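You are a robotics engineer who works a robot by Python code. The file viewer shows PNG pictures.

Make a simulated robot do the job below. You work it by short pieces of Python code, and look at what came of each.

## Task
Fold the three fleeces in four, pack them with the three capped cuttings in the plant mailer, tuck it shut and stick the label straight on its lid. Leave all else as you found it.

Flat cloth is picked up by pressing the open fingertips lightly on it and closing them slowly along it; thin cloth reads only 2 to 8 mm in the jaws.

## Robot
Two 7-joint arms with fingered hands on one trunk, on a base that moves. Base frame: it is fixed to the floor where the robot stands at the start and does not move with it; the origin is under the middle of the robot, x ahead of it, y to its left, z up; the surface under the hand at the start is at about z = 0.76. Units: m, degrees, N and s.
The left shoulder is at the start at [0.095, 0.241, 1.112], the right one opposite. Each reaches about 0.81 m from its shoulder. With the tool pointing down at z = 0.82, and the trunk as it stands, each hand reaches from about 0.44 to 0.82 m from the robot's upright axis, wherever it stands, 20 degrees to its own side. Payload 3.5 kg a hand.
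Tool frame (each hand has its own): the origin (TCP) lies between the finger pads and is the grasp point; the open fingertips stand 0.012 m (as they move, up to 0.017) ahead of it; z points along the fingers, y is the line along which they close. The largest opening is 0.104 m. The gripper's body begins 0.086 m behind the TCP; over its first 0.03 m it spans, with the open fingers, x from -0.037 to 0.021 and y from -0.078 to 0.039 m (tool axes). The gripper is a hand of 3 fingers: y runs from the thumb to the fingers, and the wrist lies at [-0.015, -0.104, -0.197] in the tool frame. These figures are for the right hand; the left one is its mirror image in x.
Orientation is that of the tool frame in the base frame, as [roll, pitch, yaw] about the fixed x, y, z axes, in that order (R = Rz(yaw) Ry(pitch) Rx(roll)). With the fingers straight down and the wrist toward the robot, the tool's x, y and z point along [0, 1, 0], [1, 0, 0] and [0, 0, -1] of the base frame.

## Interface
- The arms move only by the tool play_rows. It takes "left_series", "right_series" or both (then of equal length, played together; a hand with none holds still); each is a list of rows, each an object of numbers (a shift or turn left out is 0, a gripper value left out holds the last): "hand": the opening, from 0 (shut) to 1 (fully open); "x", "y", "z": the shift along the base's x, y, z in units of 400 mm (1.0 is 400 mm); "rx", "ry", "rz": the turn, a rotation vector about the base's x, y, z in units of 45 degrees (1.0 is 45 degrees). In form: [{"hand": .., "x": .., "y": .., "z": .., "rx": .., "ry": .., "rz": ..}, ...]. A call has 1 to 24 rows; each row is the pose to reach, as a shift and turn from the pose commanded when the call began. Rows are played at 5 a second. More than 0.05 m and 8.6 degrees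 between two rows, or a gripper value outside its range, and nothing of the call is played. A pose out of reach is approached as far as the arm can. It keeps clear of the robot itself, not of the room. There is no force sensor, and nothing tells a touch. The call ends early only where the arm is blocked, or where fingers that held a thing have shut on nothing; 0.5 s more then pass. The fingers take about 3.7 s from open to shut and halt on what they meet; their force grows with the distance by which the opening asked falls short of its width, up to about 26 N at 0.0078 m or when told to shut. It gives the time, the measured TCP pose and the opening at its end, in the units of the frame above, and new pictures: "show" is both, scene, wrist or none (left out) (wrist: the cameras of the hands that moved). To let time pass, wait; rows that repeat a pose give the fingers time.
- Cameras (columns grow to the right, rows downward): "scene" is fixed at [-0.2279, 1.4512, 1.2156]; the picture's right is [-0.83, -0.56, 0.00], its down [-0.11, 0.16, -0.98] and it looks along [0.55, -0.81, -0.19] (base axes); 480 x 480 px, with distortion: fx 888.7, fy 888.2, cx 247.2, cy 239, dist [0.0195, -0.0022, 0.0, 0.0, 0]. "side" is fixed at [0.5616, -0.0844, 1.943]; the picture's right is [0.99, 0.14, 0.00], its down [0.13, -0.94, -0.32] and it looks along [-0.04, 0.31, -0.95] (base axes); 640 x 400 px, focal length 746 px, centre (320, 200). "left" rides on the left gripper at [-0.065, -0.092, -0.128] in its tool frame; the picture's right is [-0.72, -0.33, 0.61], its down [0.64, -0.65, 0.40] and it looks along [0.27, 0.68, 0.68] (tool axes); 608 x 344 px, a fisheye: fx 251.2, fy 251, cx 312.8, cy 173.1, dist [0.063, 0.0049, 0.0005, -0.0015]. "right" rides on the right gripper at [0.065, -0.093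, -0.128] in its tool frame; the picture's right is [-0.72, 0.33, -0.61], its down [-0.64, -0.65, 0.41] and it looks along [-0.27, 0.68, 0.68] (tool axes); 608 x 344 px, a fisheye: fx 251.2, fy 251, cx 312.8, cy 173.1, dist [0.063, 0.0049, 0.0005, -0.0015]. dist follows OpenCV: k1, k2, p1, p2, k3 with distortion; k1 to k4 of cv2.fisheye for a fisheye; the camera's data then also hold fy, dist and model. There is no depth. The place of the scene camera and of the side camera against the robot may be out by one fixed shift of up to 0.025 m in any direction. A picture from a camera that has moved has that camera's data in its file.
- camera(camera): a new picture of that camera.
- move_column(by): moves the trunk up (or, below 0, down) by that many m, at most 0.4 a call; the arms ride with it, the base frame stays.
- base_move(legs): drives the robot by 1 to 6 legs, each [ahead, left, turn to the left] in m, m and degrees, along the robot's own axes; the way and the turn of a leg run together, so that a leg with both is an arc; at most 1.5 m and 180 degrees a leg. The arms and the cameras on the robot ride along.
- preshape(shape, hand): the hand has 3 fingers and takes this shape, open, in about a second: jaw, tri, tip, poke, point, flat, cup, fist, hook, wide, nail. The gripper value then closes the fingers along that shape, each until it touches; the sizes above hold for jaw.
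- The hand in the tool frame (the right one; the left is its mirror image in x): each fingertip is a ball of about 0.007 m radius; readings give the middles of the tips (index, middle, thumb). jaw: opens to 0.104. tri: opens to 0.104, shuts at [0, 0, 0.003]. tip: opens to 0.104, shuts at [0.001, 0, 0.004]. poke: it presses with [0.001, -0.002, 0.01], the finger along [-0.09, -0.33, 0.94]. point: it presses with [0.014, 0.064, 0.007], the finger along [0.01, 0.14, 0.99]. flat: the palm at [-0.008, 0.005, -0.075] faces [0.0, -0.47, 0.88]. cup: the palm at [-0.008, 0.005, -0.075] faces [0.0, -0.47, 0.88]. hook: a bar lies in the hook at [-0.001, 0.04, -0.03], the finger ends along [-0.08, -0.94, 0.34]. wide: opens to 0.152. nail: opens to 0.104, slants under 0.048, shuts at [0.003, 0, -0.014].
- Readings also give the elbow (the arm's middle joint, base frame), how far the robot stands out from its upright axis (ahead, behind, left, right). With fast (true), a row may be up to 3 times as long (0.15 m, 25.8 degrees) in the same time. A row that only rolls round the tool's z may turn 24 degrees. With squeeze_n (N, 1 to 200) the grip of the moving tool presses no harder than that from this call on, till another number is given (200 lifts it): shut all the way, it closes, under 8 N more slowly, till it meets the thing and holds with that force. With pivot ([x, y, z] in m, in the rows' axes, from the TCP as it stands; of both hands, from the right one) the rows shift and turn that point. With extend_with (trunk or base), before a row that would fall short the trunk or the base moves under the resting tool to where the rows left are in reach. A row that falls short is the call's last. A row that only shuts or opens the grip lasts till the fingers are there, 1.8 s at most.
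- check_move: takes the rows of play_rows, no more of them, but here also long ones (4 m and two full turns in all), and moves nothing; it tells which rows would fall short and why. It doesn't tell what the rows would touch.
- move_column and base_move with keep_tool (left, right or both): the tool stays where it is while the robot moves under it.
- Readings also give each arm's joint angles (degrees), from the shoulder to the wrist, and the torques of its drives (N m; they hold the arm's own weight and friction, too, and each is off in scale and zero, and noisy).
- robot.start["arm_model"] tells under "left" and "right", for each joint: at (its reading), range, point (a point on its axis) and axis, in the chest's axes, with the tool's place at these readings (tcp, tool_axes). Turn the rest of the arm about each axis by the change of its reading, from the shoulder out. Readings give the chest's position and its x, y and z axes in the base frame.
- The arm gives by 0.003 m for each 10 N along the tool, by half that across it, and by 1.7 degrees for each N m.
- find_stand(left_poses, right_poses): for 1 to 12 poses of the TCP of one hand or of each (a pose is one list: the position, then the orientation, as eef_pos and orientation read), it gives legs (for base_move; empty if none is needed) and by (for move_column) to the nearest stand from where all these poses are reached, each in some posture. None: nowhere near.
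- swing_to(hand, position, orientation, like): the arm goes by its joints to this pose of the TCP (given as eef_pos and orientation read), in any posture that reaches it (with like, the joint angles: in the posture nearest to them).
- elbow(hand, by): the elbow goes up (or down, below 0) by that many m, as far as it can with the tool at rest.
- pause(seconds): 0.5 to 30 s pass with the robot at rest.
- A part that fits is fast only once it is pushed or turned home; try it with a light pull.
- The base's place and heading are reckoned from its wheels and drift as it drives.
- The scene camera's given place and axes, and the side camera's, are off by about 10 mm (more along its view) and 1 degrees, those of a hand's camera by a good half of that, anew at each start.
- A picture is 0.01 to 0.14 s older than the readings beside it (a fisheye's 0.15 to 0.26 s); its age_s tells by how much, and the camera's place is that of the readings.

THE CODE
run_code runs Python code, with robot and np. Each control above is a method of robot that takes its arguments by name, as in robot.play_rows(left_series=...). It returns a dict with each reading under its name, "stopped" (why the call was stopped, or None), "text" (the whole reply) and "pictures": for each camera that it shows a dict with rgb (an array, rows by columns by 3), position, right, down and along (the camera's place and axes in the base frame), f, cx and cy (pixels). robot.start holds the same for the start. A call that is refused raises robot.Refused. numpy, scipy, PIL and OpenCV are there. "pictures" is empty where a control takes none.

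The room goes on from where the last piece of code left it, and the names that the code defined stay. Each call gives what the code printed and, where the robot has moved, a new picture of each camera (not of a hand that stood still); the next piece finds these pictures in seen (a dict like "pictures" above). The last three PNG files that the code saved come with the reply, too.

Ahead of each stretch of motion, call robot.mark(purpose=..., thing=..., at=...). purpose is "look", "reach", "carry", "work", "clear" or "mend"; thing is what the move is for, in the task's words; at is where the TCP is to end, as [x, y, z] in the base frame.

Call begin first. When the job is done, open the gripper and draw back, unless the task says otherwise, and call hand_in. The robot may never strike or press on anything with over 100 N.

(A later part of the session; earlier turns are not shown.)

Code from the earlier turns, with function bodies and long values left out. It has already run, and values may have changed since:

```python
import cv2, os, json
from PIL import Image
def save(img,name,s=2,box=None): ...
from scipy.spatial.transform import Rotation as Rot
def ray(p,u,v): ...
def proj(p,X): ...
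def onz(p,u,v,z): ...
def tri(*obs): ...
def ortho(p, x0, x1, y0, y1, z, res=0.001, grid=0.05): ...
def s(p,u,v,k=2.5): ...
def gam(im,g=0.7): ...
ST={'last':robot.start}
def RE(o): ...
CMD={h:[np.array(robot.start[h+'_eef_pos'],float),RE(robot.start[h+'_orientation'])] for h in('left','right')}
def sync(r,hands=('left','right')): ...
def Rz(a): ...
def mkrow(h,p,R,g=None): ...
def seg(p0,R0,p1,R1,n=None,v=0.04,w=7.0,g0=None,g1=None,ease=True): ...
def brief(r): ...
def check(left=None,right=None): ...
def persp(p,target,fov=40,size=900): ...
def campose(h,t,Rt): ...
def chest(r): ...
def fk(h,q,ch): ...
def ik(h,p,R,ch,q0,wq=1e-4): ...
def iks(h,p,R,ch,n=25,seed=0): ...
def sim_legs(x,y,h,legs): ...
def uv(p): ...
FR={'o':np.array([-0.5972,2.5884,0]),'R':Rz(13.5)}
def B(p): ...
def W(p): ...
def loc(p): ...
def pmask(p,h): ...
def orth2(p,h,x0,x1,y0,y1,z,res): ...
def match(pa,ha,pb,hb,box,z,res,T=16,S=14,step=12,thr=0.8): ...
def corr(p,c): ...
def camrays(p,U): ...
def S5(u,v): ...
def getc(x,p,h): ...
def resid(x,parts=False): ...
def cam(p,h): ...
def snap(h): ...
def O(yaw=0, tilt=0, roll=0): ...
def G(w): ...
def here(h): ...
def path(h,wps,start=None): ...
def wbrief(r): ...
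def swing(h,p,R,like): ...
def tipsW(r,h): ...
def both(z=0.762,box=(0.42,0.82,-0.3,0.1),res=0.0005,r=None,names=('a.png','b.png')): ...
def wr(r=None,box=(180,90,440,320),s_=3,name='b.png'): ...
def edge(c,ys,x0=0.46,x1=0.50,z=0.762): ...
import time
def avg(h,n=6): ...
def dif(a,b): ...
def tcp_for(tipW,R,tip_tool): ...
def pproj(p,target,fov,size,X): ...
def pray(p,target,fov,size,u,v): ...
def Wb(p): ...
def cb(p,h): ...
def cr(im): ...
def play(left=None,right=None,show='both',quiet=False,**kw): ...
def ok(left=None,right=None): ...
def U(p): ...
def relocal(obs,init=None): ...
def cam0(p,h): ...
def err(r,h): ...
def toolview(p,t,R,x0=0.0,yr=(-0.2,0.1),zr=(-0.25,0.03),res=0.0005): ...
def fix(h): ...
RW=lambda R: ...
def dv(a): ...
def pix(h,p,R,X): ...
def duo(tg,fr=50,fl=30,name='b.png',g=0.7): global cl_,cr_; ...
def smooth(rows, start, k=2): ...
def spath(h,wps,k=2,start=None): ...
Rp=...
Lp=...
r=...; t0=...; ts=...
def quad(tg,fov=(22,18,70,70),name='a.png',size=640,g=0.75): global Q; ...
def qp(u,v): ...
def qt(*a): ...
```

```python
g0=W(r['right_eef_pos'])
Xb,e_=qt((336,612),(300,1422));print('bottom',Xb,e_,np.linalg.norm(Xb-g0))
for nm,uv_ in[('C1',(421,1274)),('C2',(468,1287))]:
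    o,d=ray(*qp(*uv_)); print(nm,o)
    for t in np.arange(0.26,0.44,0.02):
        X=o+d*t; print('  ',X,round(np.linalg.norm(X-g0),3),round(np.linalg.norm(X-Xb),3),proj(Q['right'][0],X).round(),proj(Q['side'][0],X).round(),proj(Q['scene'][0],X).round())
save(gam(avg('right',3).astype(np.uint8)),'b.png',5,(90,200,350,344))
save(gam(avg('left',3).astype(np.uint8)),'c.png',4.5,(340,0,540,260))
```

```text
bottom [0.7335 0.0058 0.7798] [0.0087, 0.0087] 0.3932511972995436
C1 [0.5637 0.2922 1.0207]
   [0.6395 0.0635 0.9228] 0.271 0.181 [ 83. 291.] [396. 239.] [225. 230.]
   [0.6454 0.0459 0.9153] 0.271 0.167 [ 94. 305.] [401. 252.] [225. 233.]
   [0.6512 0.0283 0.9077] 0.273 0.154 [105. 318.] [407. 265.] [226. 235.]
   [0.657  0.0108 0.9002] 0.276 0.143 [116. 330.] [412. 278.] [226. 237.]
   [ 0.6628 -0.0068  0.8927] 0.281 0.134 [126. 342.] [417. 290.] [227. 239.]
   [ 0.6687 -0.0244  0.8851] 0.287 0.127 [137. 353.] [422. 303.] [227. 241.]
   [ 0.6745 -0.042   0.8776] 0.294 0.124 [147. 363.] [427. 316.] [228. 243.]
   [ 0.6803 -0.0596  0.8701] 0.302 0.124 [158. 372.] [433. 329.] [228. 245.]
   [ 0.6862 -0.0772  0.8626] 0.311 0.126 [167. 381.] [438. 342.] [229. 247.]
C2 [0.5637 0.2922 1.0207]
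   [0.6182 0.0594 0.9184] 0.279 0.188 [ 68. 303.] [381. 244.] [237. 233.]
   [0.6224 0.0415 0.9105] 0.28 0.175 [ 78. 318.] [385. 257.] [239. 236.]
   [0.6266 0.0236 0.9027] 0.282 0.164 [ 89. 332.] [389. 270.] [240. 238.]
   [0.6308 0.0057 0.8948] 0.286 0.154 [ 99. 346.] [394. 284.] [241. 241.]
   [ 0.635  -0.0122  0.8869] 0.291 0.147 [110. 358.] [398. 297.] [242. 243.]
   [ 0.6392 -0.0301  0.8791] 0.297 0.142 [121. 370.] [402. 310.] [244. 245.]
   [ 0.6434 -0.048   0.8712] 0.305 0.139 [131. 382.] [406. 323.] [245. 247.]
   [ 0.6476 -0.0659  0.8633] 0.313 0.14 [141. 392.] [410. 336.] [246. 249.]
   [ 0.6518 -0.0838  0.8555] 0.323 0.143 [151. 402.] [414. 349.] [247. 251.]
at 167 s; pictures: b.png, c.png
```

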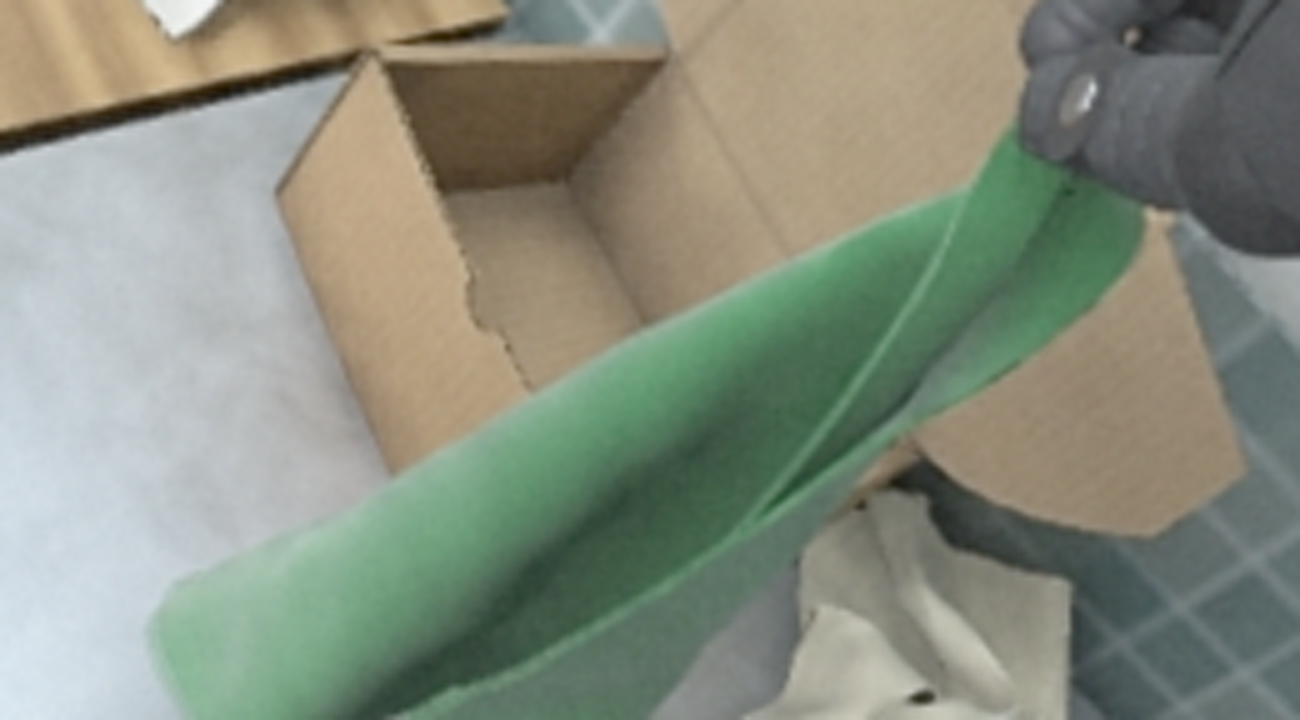

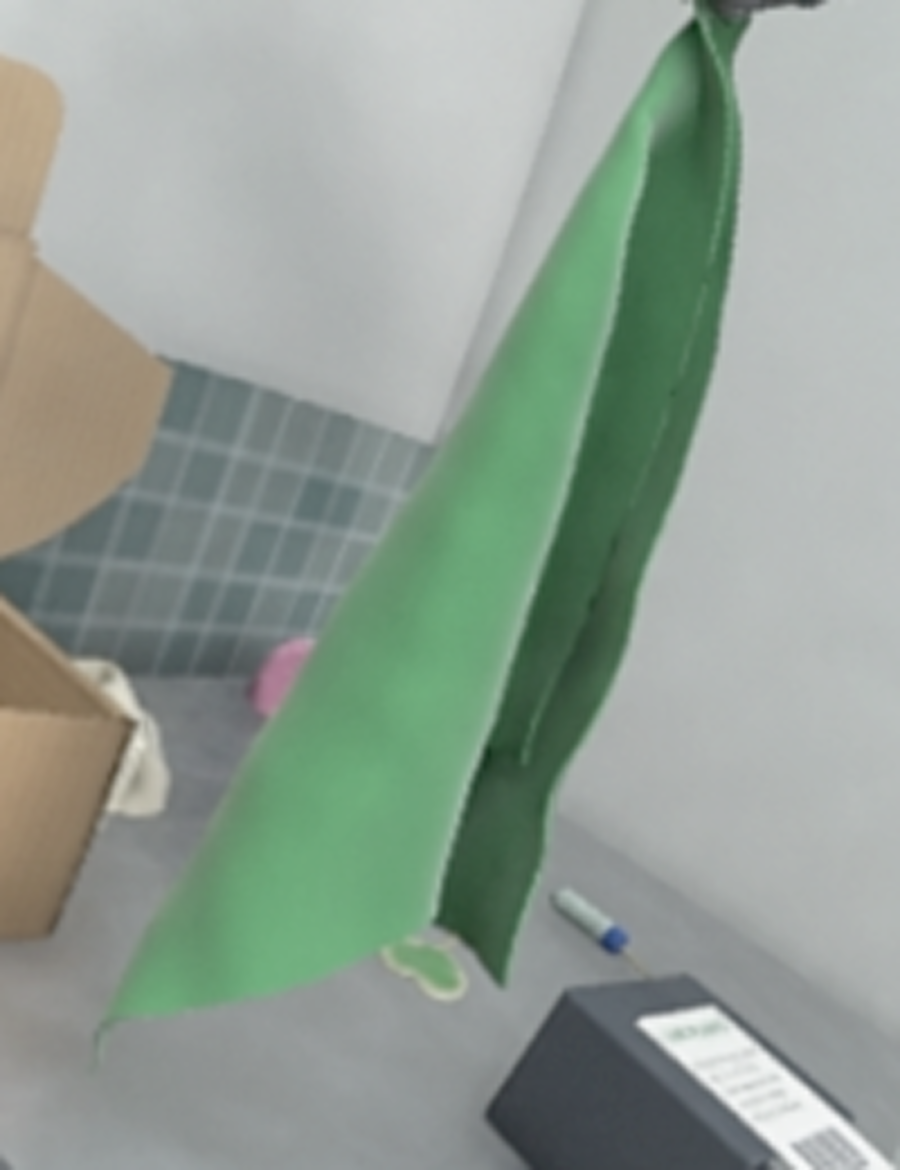

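```python
robot.mark(purpose='reach',thing='green fleece',at=B([0.70,-0.03,1.17]).tolist())
r=robot.move_column(by=0.12,keep_tool='both'); ST['last']=r; brief(r); sync(r)
Rp=path('right',[dict(p=[0.70,-0.03,1.175],R=O(0,3),n=8)])
if ok(None,Rp): r=play(None,Rp,show='none')
def still(n=4,h='left',thr=0.6):
    # wait (while computing) until the cloth has stopped swinging
    prev=None
    for i in range(n):
        q=robot.camera(camera=h); im=cv2.GaussianBlur(q['pictures'][h]['rgb'].astype(np.float32),(0,0),1.5)
        if prev is not None:
            d=np.percentile(abs(im-prev).max(-1),99.9); print('diff',round(float(d),1),q.get('time_s'),end=' | ')
        prev=im
still(3)
quad([0.70,-0.03,0.93],fov=(18,14,55,45),size=760)
```

```text
t 169.9 stopped None base [0.1264, -0.0337, 13.1] chest [0.163, -0.0233, 1.2347]
  left [0.581, 0.328, 0.9196] [160.8, 58.6, 76.1] w 0.0489 q [34.5, 51.1, -39.9, 73.3, 137.9, -45.6, -29.2] elb [0.19, 0.459, 1.064]
  right [0.6711, 0.113, 1.1695] [149.9, -0.2, 127.7] w 0.0043 q [84.1, 22.1, -65.5, 109.5, 29.8, -73.6, 56.5] elb [0.536, -0.275, 1.184]
t 171.8 stopped None base [0.1264, -0.0337, 13.1] chest [0.163, -0.0231, 1.2354]
  left [0.5812, 0.3282, 0.9197] [160.8, 58.6, 76.1] w 0.0489 q [34.5, 51.1, -39.9, 73.2, 137.9, -45.7, -29.2] elb [0.19, 0.459, 1.065]
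  right [0.6715, 0.1127, 1.1759] [177.0, 0.1, 102.9] w 0.0042 q [99.1, 5.0, -67.7, 80.6, 50.1, -99.1, 65.0] elb [0.531, -0.184, 1.26]
diff 19.2 None | diff 24.9 None |
at 173 s; pictures: scene, right, side, a.png
```

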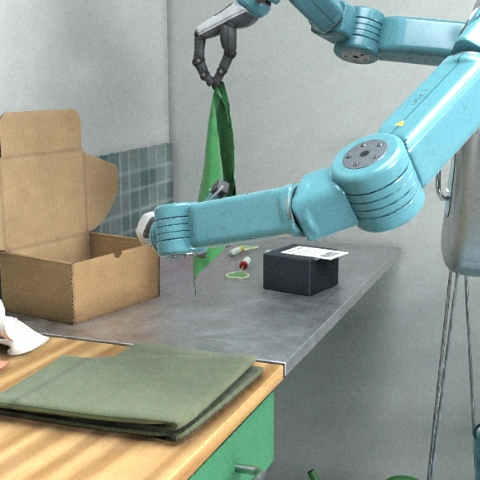

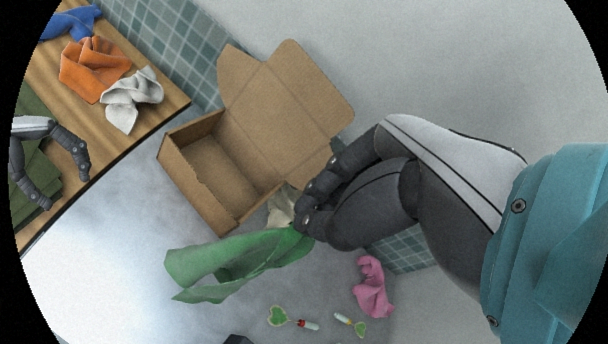

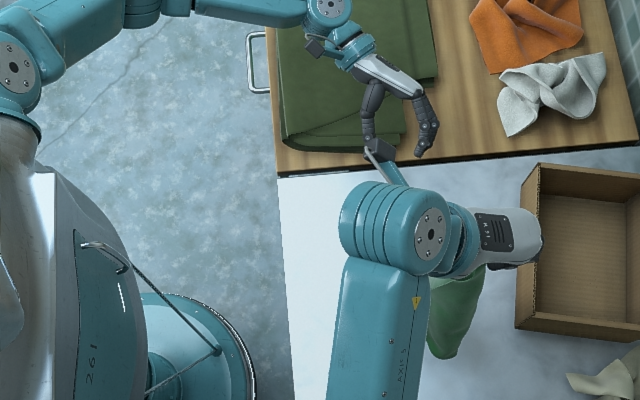

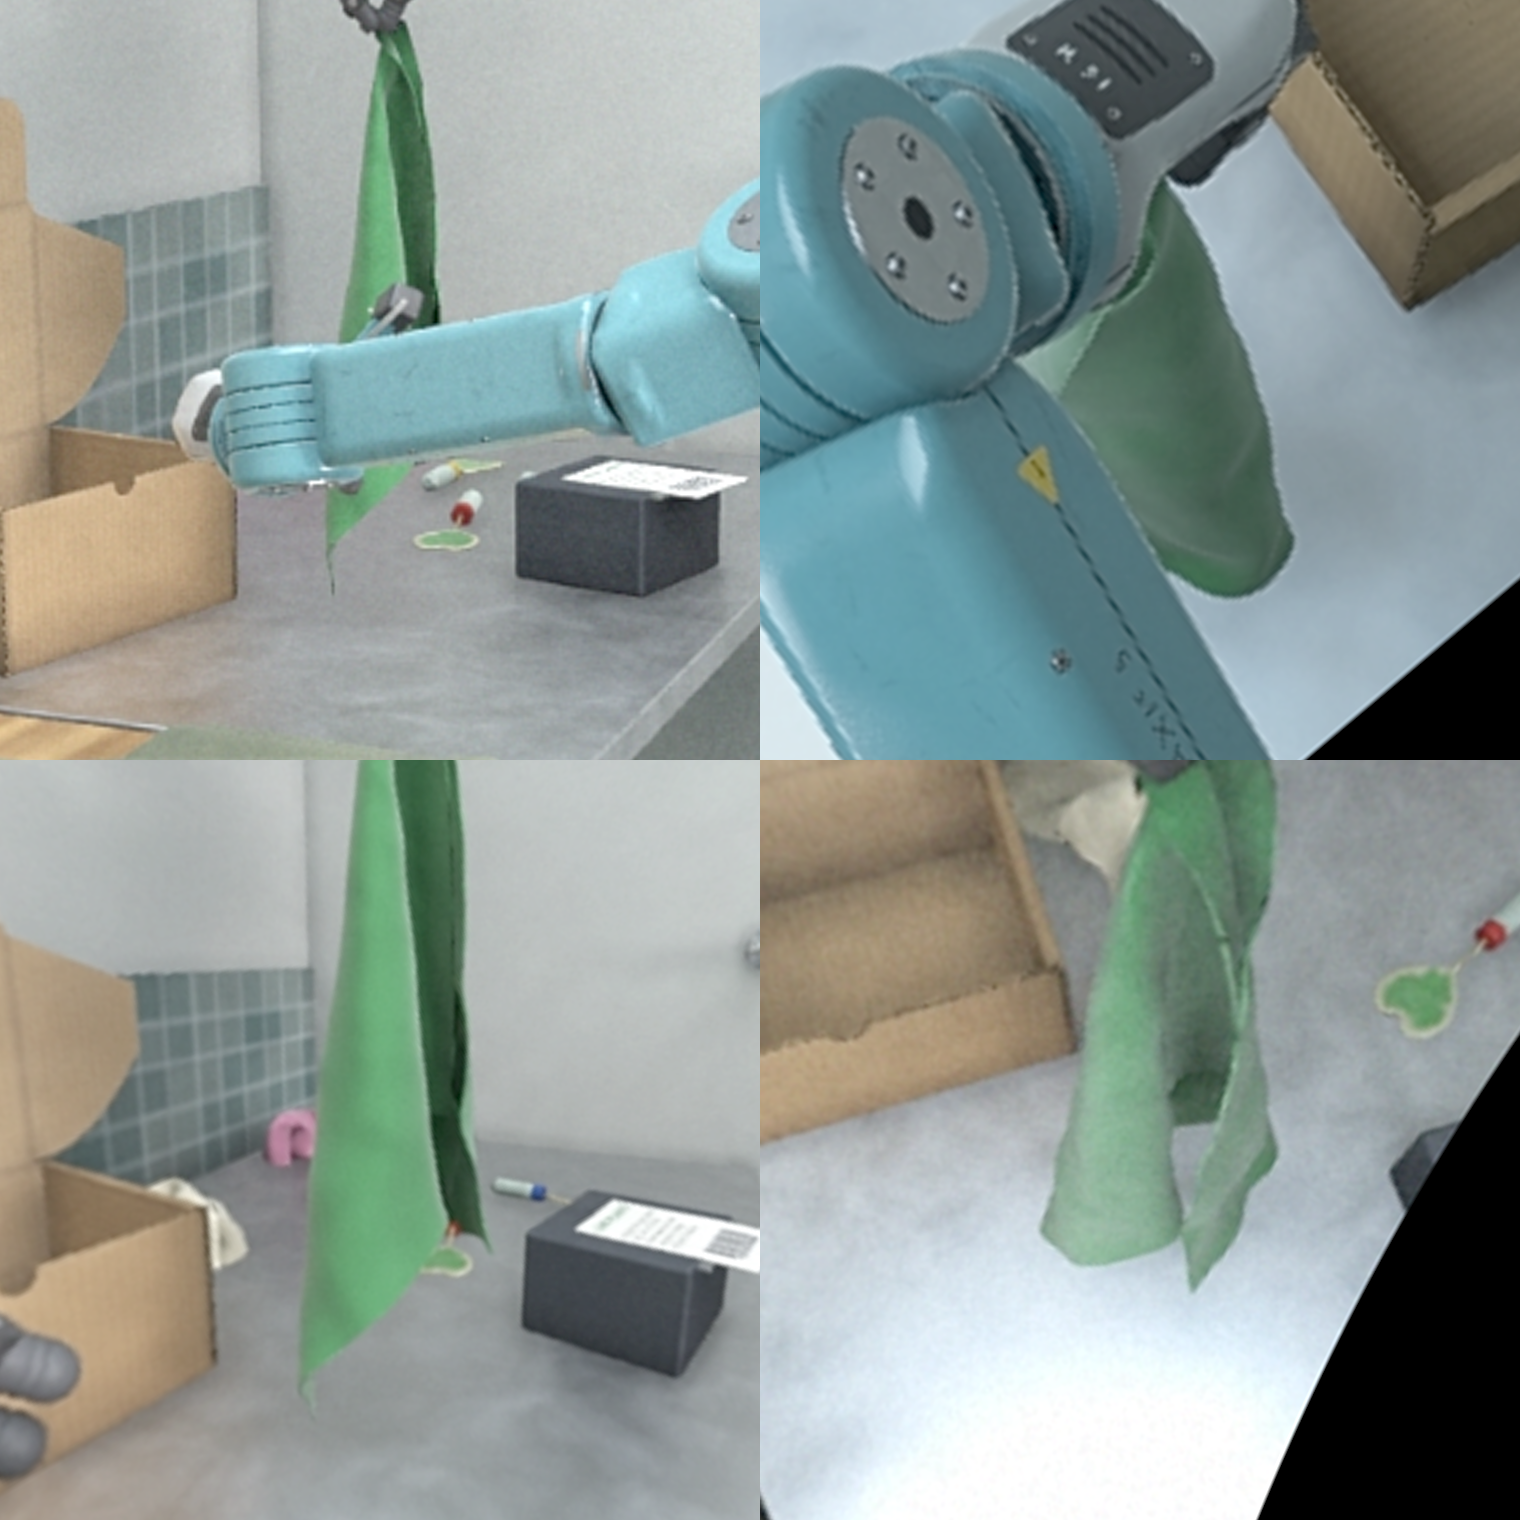

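```python
print(qt((1194,1293),(491,1254)))
still(5)
quad([0.66,-0.03,0.92],fov=(14,10,35,28),size=760)
print(ST['last']['time_s'])
```

```text
(array([ 0.6379, -0.0214,  0.8826]), [0.0015, 0.0015])
diff 19.3 None | diff 2.2 None | diff 4.0 None | diff 7.8 None | 171.8
at 173 s; pictures: a.png
```

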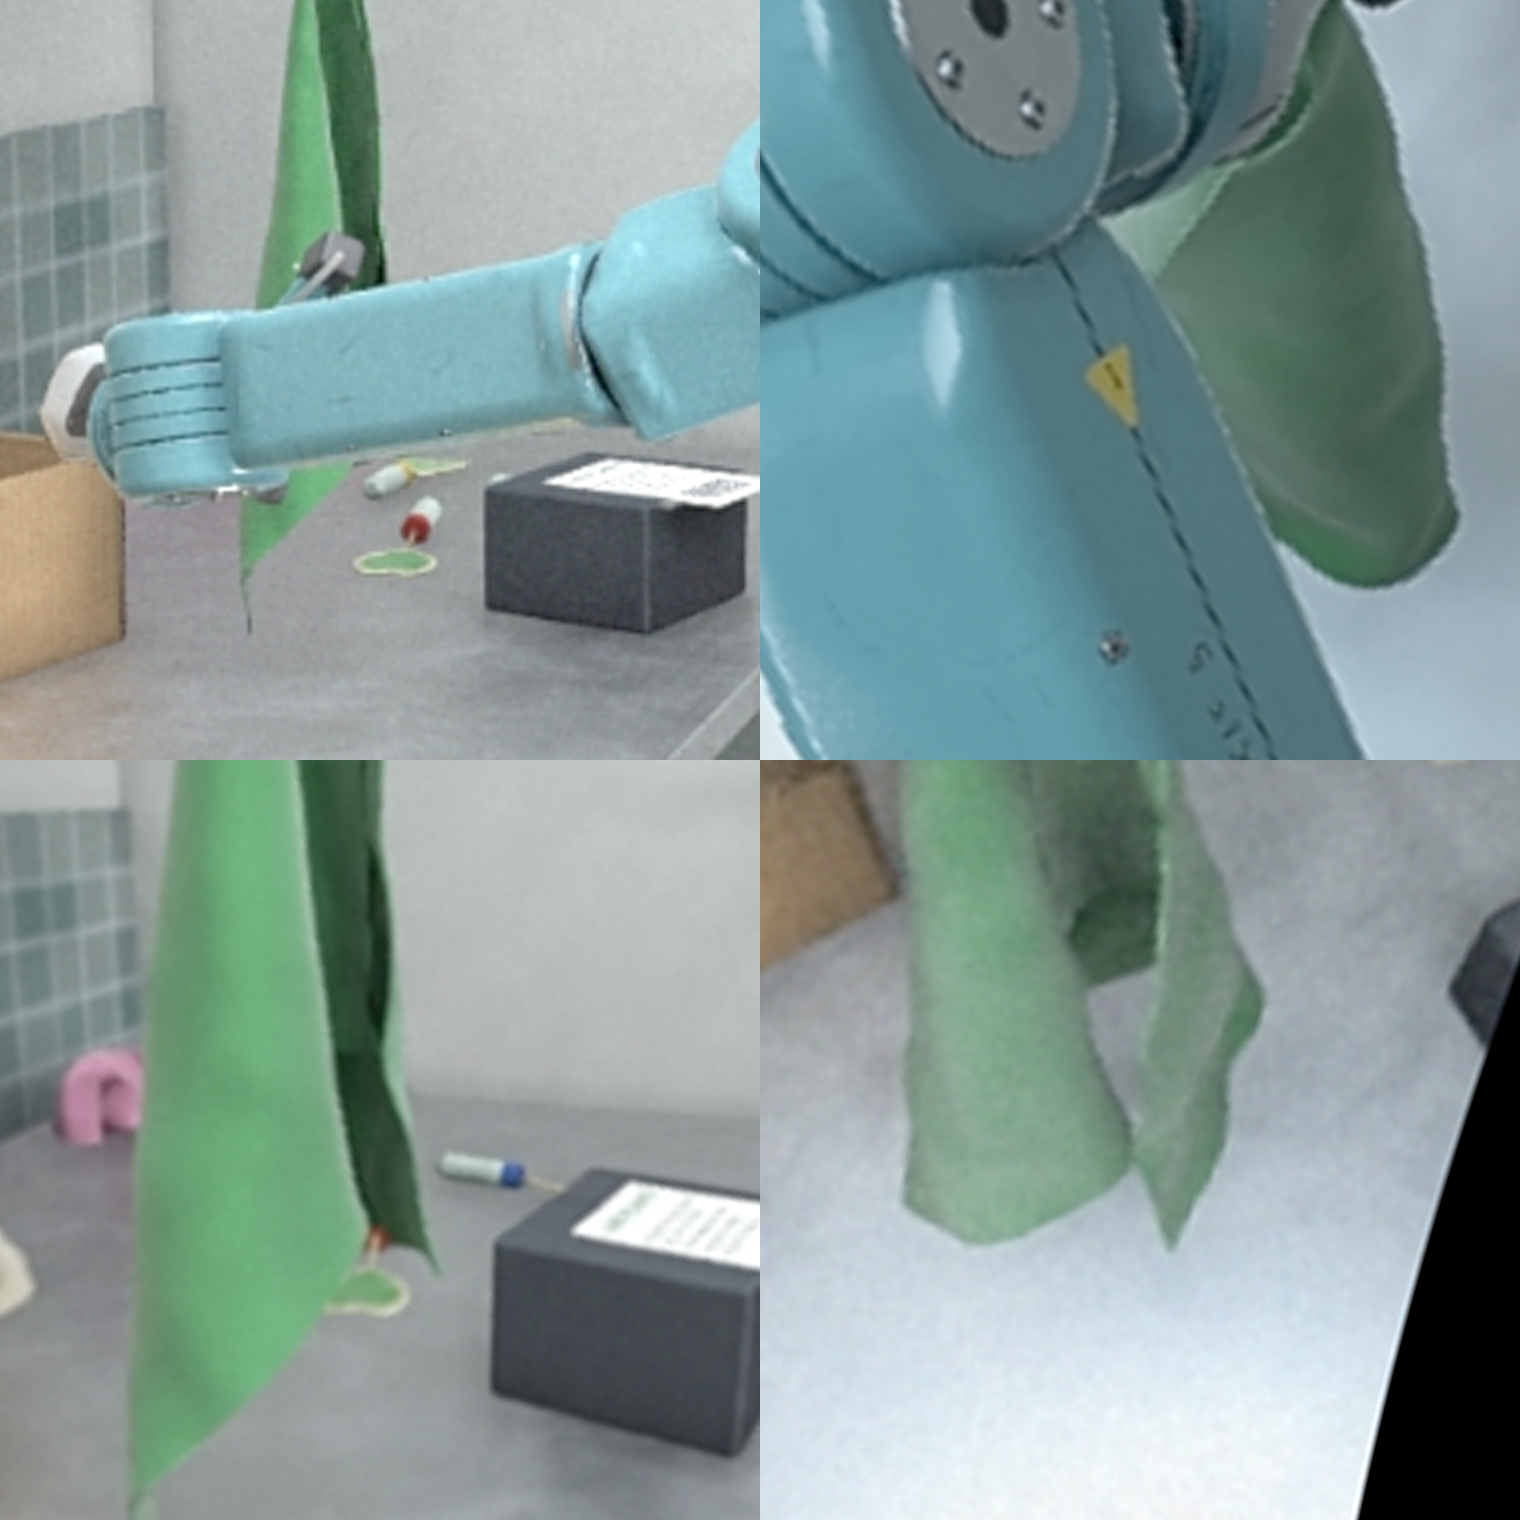

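```python
def epi(a,poly):
    # best match of pixel a (quad picture) along a polyline in another view
    best=None
    for (p0,p1) in zip(poly[:-1],poly[1:]):
        for t in np.linspace(0,1,25):
            X,e=qt(a,np.array(p0)*(1-t)+np.array(p1)*t)
            if best is None or e[0]<best[1][0]: best=(X,e)
    return best
Dc,e_=qt((441,1280),(1172,1250));print(Dc,e_)
print('lower hem',epi((392,1243),[(1172,1250),(1228,1150),(1228,1070),(1265,1000)]))
print('upper hem',epi((424,1232),[(1172,1250),(1137,1150),(1160,960)]),epi((405,1150),[(1172,1250),(1137,1150),(1160,960)]),epi((381,1050),[(1172,1250),(1137,1150),(1160,960)]))
print('lobe',epi((368,1235),[(1050,1225),(1132,1165),(1085,990)]))
print('inner corner?',epi((340,1050),[(1070,935),(1090,900),(1150,888)]))
```

```text
[ 0.6379 -0.0211  0.882 ] [0.0008, 0.0008]
lower hem (array([ 0.6724, -0.0866,  0.8648]), [0.0, 0.0])
upper hem (array([ 0.6446, -0.0235,  0.8953]), [0.0, 0.0]) (array([ 0.6508, -0.0244,  0.9193]), [0.0001, 0.0001]) (array([ 0.66  , -0.031 ,  0.9465]), [0.0002, 0.0002])
lobe (array([ 0.6615, -0.0234,  0.8925]), [0.0, 0.0])
inner corner? (array([ 0.6965, -0.0772,  0.9362]), [0.0085, 0.0085])
at 173 s; pictures: none, as the robot has not moved
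```

```python
def zax(R): return FR['R'].inv().apply(R.apply([0,0,1]))
def yax(R): return FR['R'].inv().apply(R.apply([0,1,0]))
Pg=np.array([0.6476,-0.0326,0.891]); Rg=O(52,-12,-85)
pre=Pg-0.05*zax(Rg)
Lp=spath('left',[dict(p=[0.585,0.08,0.90],R=O(30,-4,-77),n=7,g0=G(0.05),g1=G(0.035)),dict(p=pre,R=Rg,n=6,g0=G(0.035),g1=G(0.028),ease=True)])
if ok(Lp):
    robot.mark(purpose='reach',thing='green fleece',at=B(Pg).tolist())
    r=play(Lp,show='none'); still(3)
    quad([0.645,-0.025,0.90],fov=(8,8,50,22),size=760)
```

```text
t 175.7 stopped None base [0.1264, -0.0337, 13.1] chest [0.1626, -0.0231, 1.2361]
  left [0.5767, 0.121, 0.8959] [-112.7, 77.2, -138.3] w 0.029 q [-0.6, 9.6, -40.5, 104.3, 113.6, 41.4, -11.2] elb [0.108, 0.244, 0.933]
  right [0.6712, 0.1129, 1.1761] [176.9, 0.1, 103.1] w 0.0042 q [98.9, 5.1, -67.7, 80.8, 50.0, -98.9, 65.0] elb [0.531, -0.184, 1.26]
diff 8.3 None | diff 4.5 None |
at 176 s; pictures: scene, left, side, a.png
```

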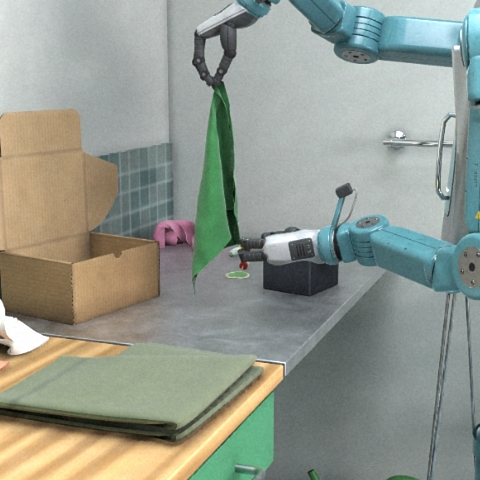

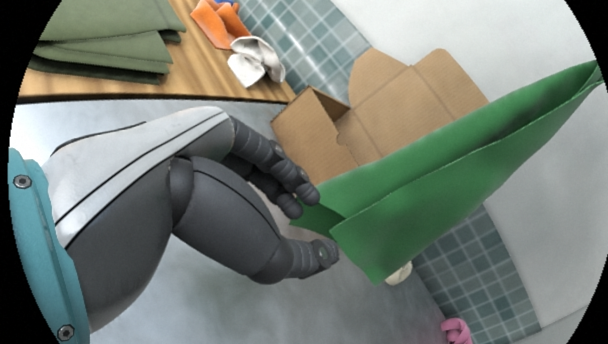

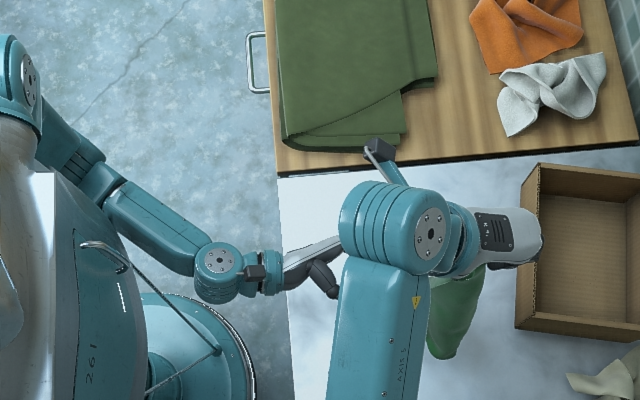

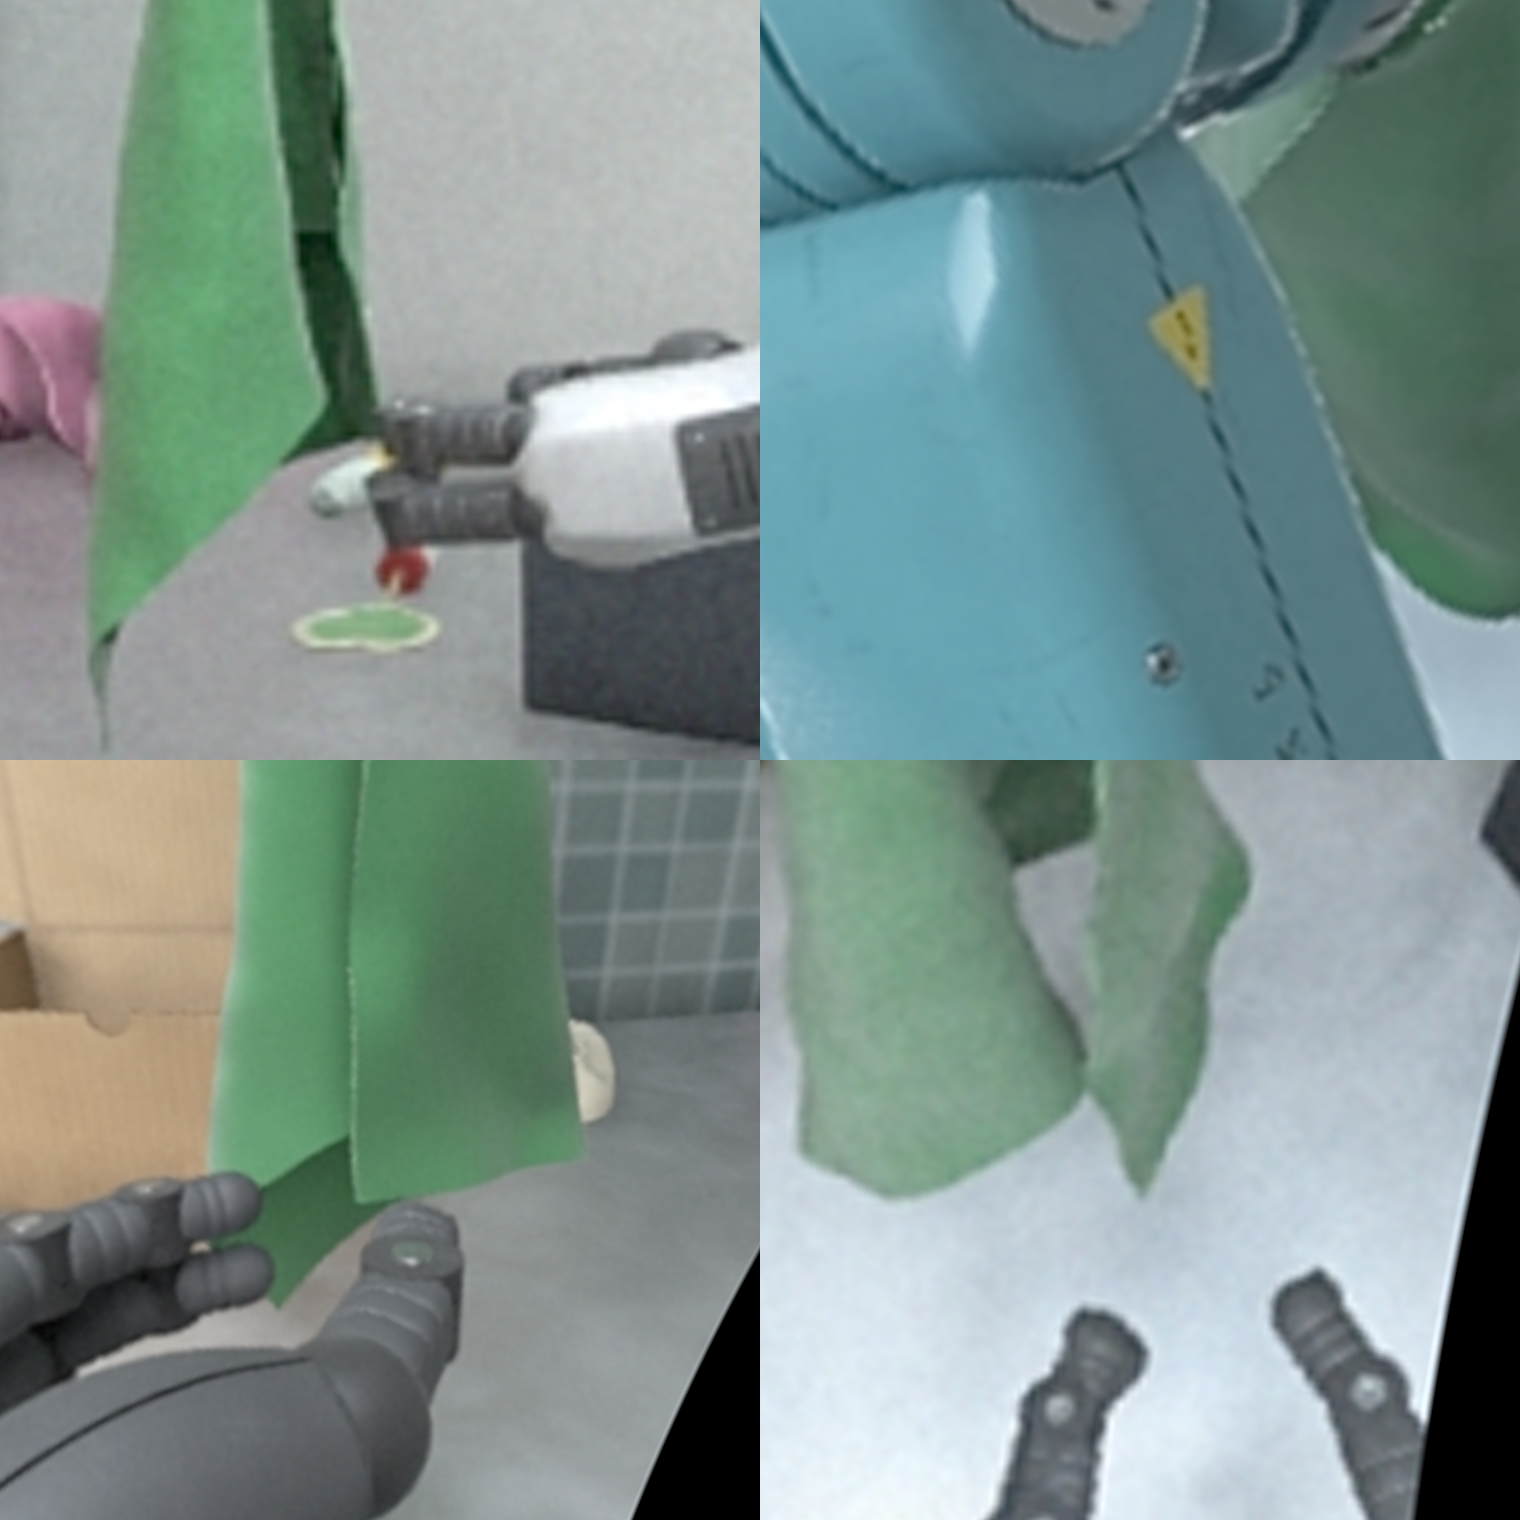

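```python
import inspect
print(CMD)
wbrief(ST['last'])
print(Pg, pre)
quad(np.array([0.66,-0.03,0.95]),fov=(20,30,70,70))
```

```text
{'left': [array([0.5761, 0.1207, 0.8953]), Rotation.from_matrix(array([[-0.1671,  0.4169,  0.8934],
                            [-0.1502,  0.8848, -0.441 ],
                            [-0.9744, -0.2079, -0.0853]]))], 'right': [array([0.6713, 0.1127, 1.175 ]), Rotation.from_matrix(array([[-0.221 ,  0.9739,  0.051 ],
                            [ 0.9753,  0.2207,  0.0116],
                            [-0.    ,  0.0523, -0.9986]]))]}
  left W [ 0.6096 -0.001   0.8959] err [0.0006 0.0003 0.0006] w 0.029 tips [[-0.006, 0.0205, 0.0048], [0.0106, 0.0216, 0.0035], [0.0004, -0.0221, 0.0028]] tq [4.52, -1.86, 0.62, 6.12, -0.63, -0.31, -0.01] elb [0.18 0.22 0.93]
  right W [ 0.7    -0.0298  1.1761] err [-0.0001  0.0002  0.0011] w 0.0042 tips [[0.0062, 0.0049, 0.0025], [-0.01, 0.0079, 0.0032], [0.001, -0.0046, 0.0004]] tq [13.5, 0.34, 5.98, 0.97, -0.4, 0.28, 0.07] elb [ 0.5  -0.29  1.26]
[ 0.6476 -0.0326  0.891 ] [ 0.6089 -0.0012  0.8953]
at 176 s; pictures: a.png
```

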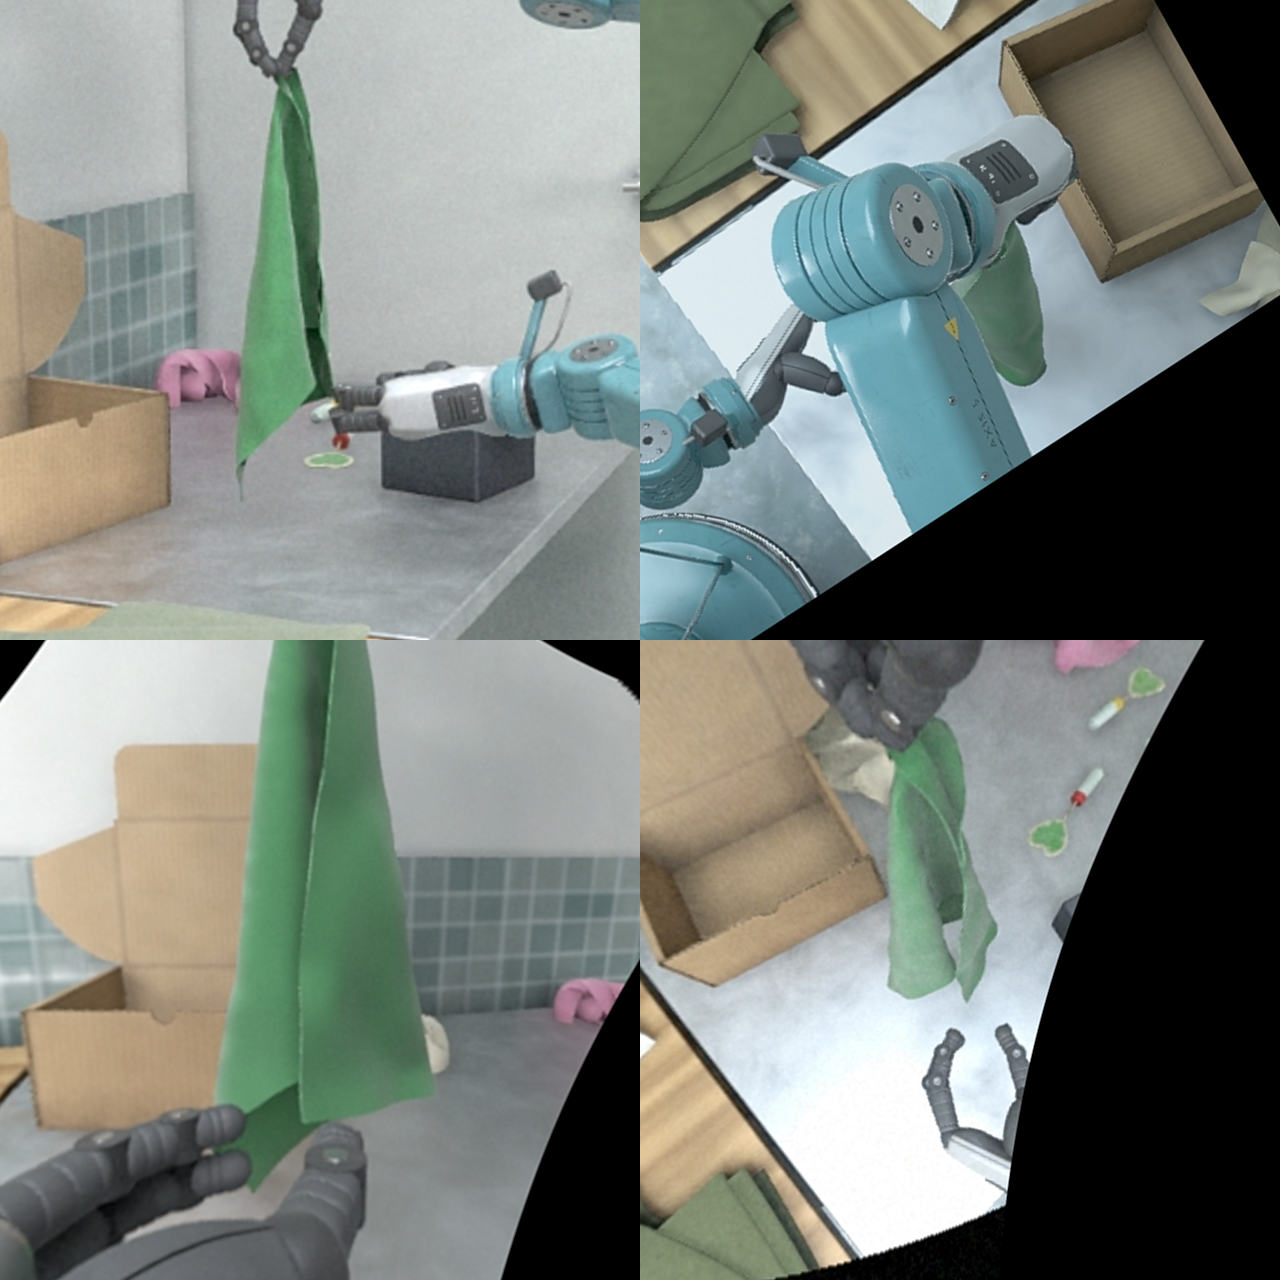

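```python
robot.mark(purpose='reach',thing='green fleece',at=list(B(Pg)))
Lp=path('left',[dict(p=Pg,R=Rg,n=5)])
r=play(Lp,None,show='none',quiet=True); wbrief(r)
quad(Pg,fov=(8,12,45,30))
print(tipsW(r,'left'))
```

```text
  left W [ 0.6486 -0.0331  0.8915] err [ 0.0011 -0.0002  0.0005] w 0.029 tips [[-0.006, 0.0205, 0.0048], [0.0106, 0.0216, 0.0035], [0.0004, -0.0221, 0.0028]] tq [6.55, -3.27, 0.67, 6.16, -0.61, -0.19, -0.09] elb [0.23 0.2  0.93]
  right W [ 0.7001 -0.0302  1.176 ] err [ 0.0001 -0.0001  0.001 ] w 0.0042 tips [[0.0062, 0.0049, 0.0025], [-0.01, 0.0079, 0.0032], [0.001, -0.0046, 0.0004]] tq [13.69, 0.19, 5.77, 1.14, -0.35, 0.26, 0.09] elb [ 0.5  -0.29  1.26]
[[ 0.6658 -0.0196  0.8928]
 [ 0.6622 -0.0197  0.8764]
 [ 0.6374 -0.0519  0.8954]]
at 177 s; pictures: scene, left, side, a.png
```

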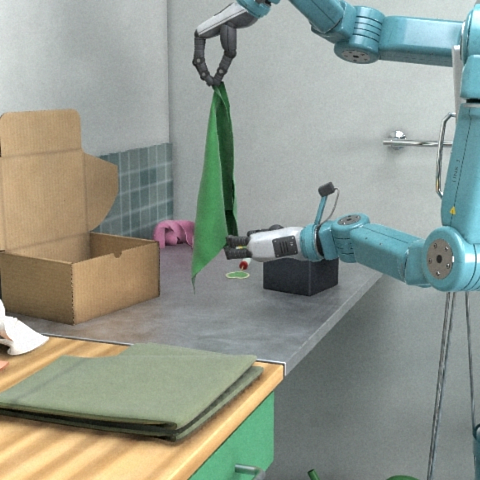

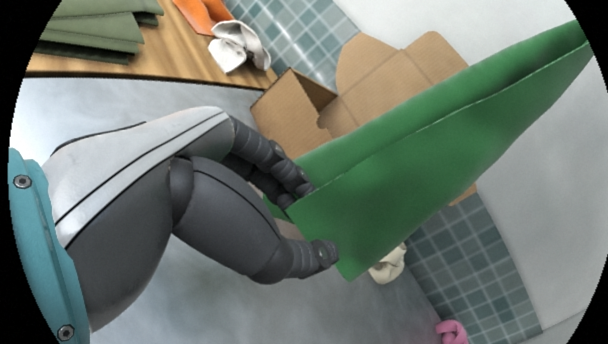

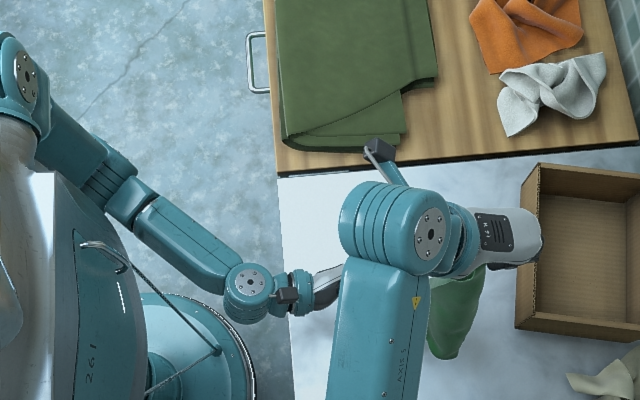

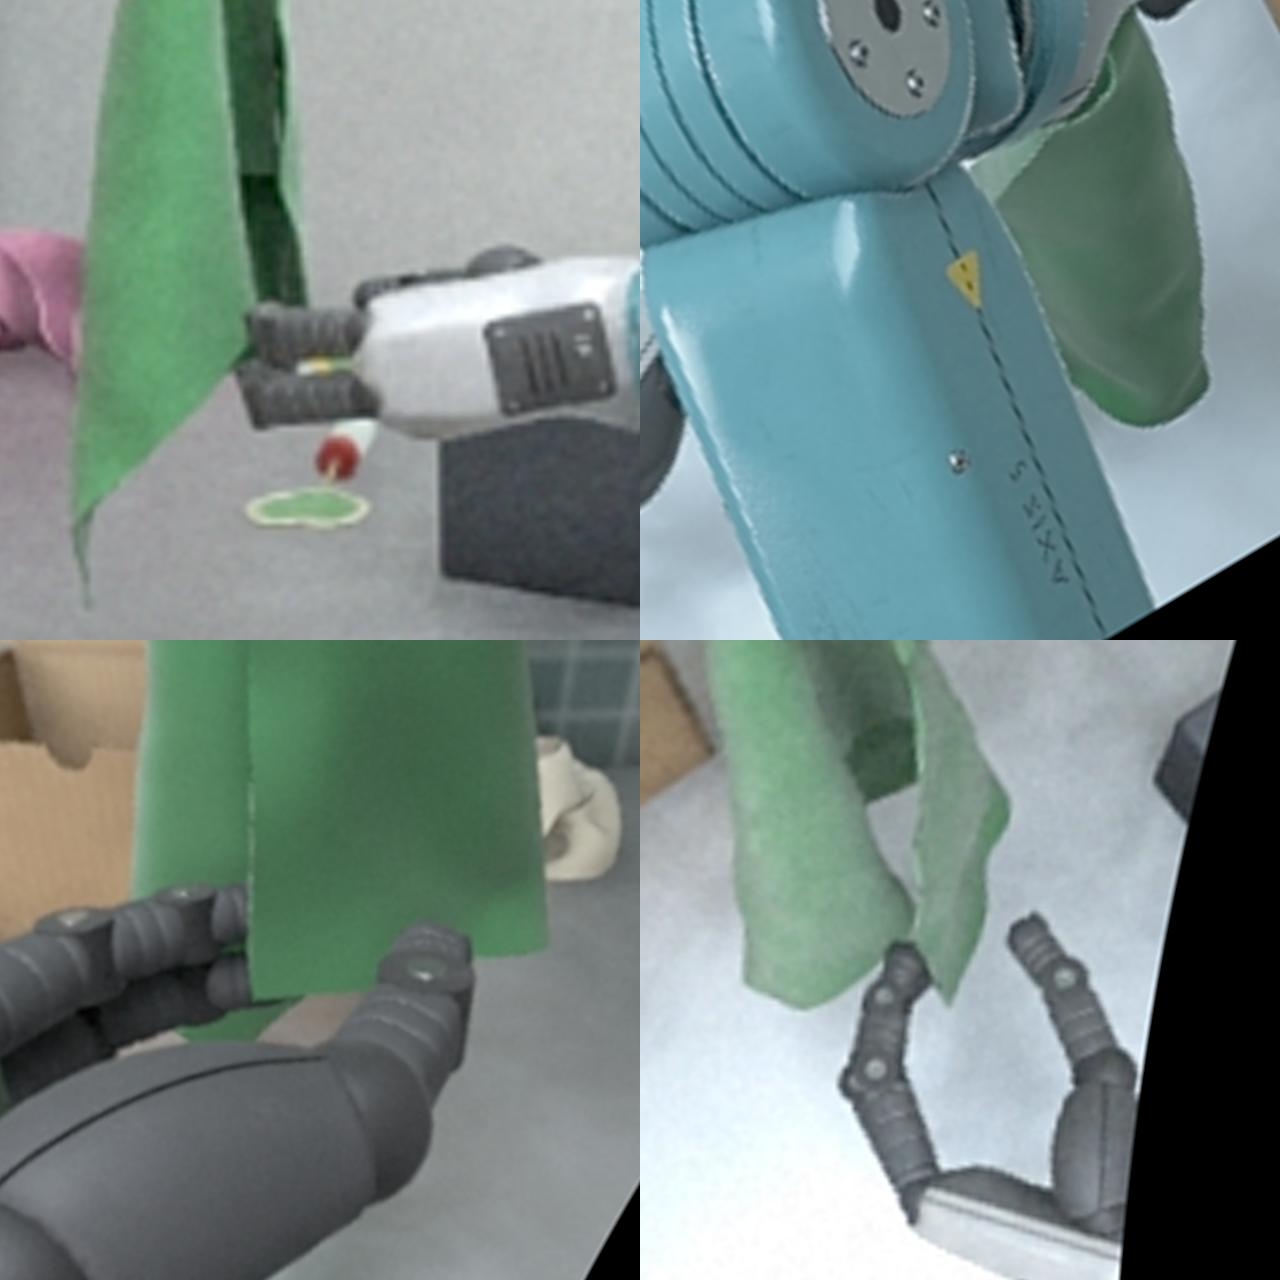

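```python
robot.mark(purpose='reach',thing='green fleece',at=list(B(Pg)))
Lp=[(CMD['left'][0],CMD['left'][1],0.0)]*3
r=play(Lp,None,show='none',quiet=True,squeeze_n=12); wbrief(r)
quad(Pg,fov=(8,12,45,30))
print(tipsW(r,'left'))
```

```text
left W [ 0.6485 -0.0328  0.8917] err [ 0.001  -0.      0.0007] w 0.0 tips [[-0.0057, 0.0034, 0.0034], [0.0114, 0.0017, 0.0043], [0.0022, -0.0089, 0.0041]] tq [6.1, -3.14, 0.64, 5.88, -0.64, -0.19, -0.04] elb [0.23 0.2  0.93]
  right W [ 0.7    -0.0301  1.1759] err [ 0.     -0.0001  0.0009] w 0.0042 tips [[0.0062, 0.0049, 0.0025], [-0.01, 0.0079, 0.0032], [0.001, -0.0046, 0.0004]] tq [13.34, -0.04, 5.75, 0.96, -0.41, 0.27, 0.06] elb [ 0.5  -0.29  1.26]
[[ 0.6543 -0.0317  0.8963]
 [ 0.6507 -0.0354  0.8799]
 [ 0.6459 -0.0425  0.891 ]]
at 181 s; pictures: scene, left, side, a.png
```

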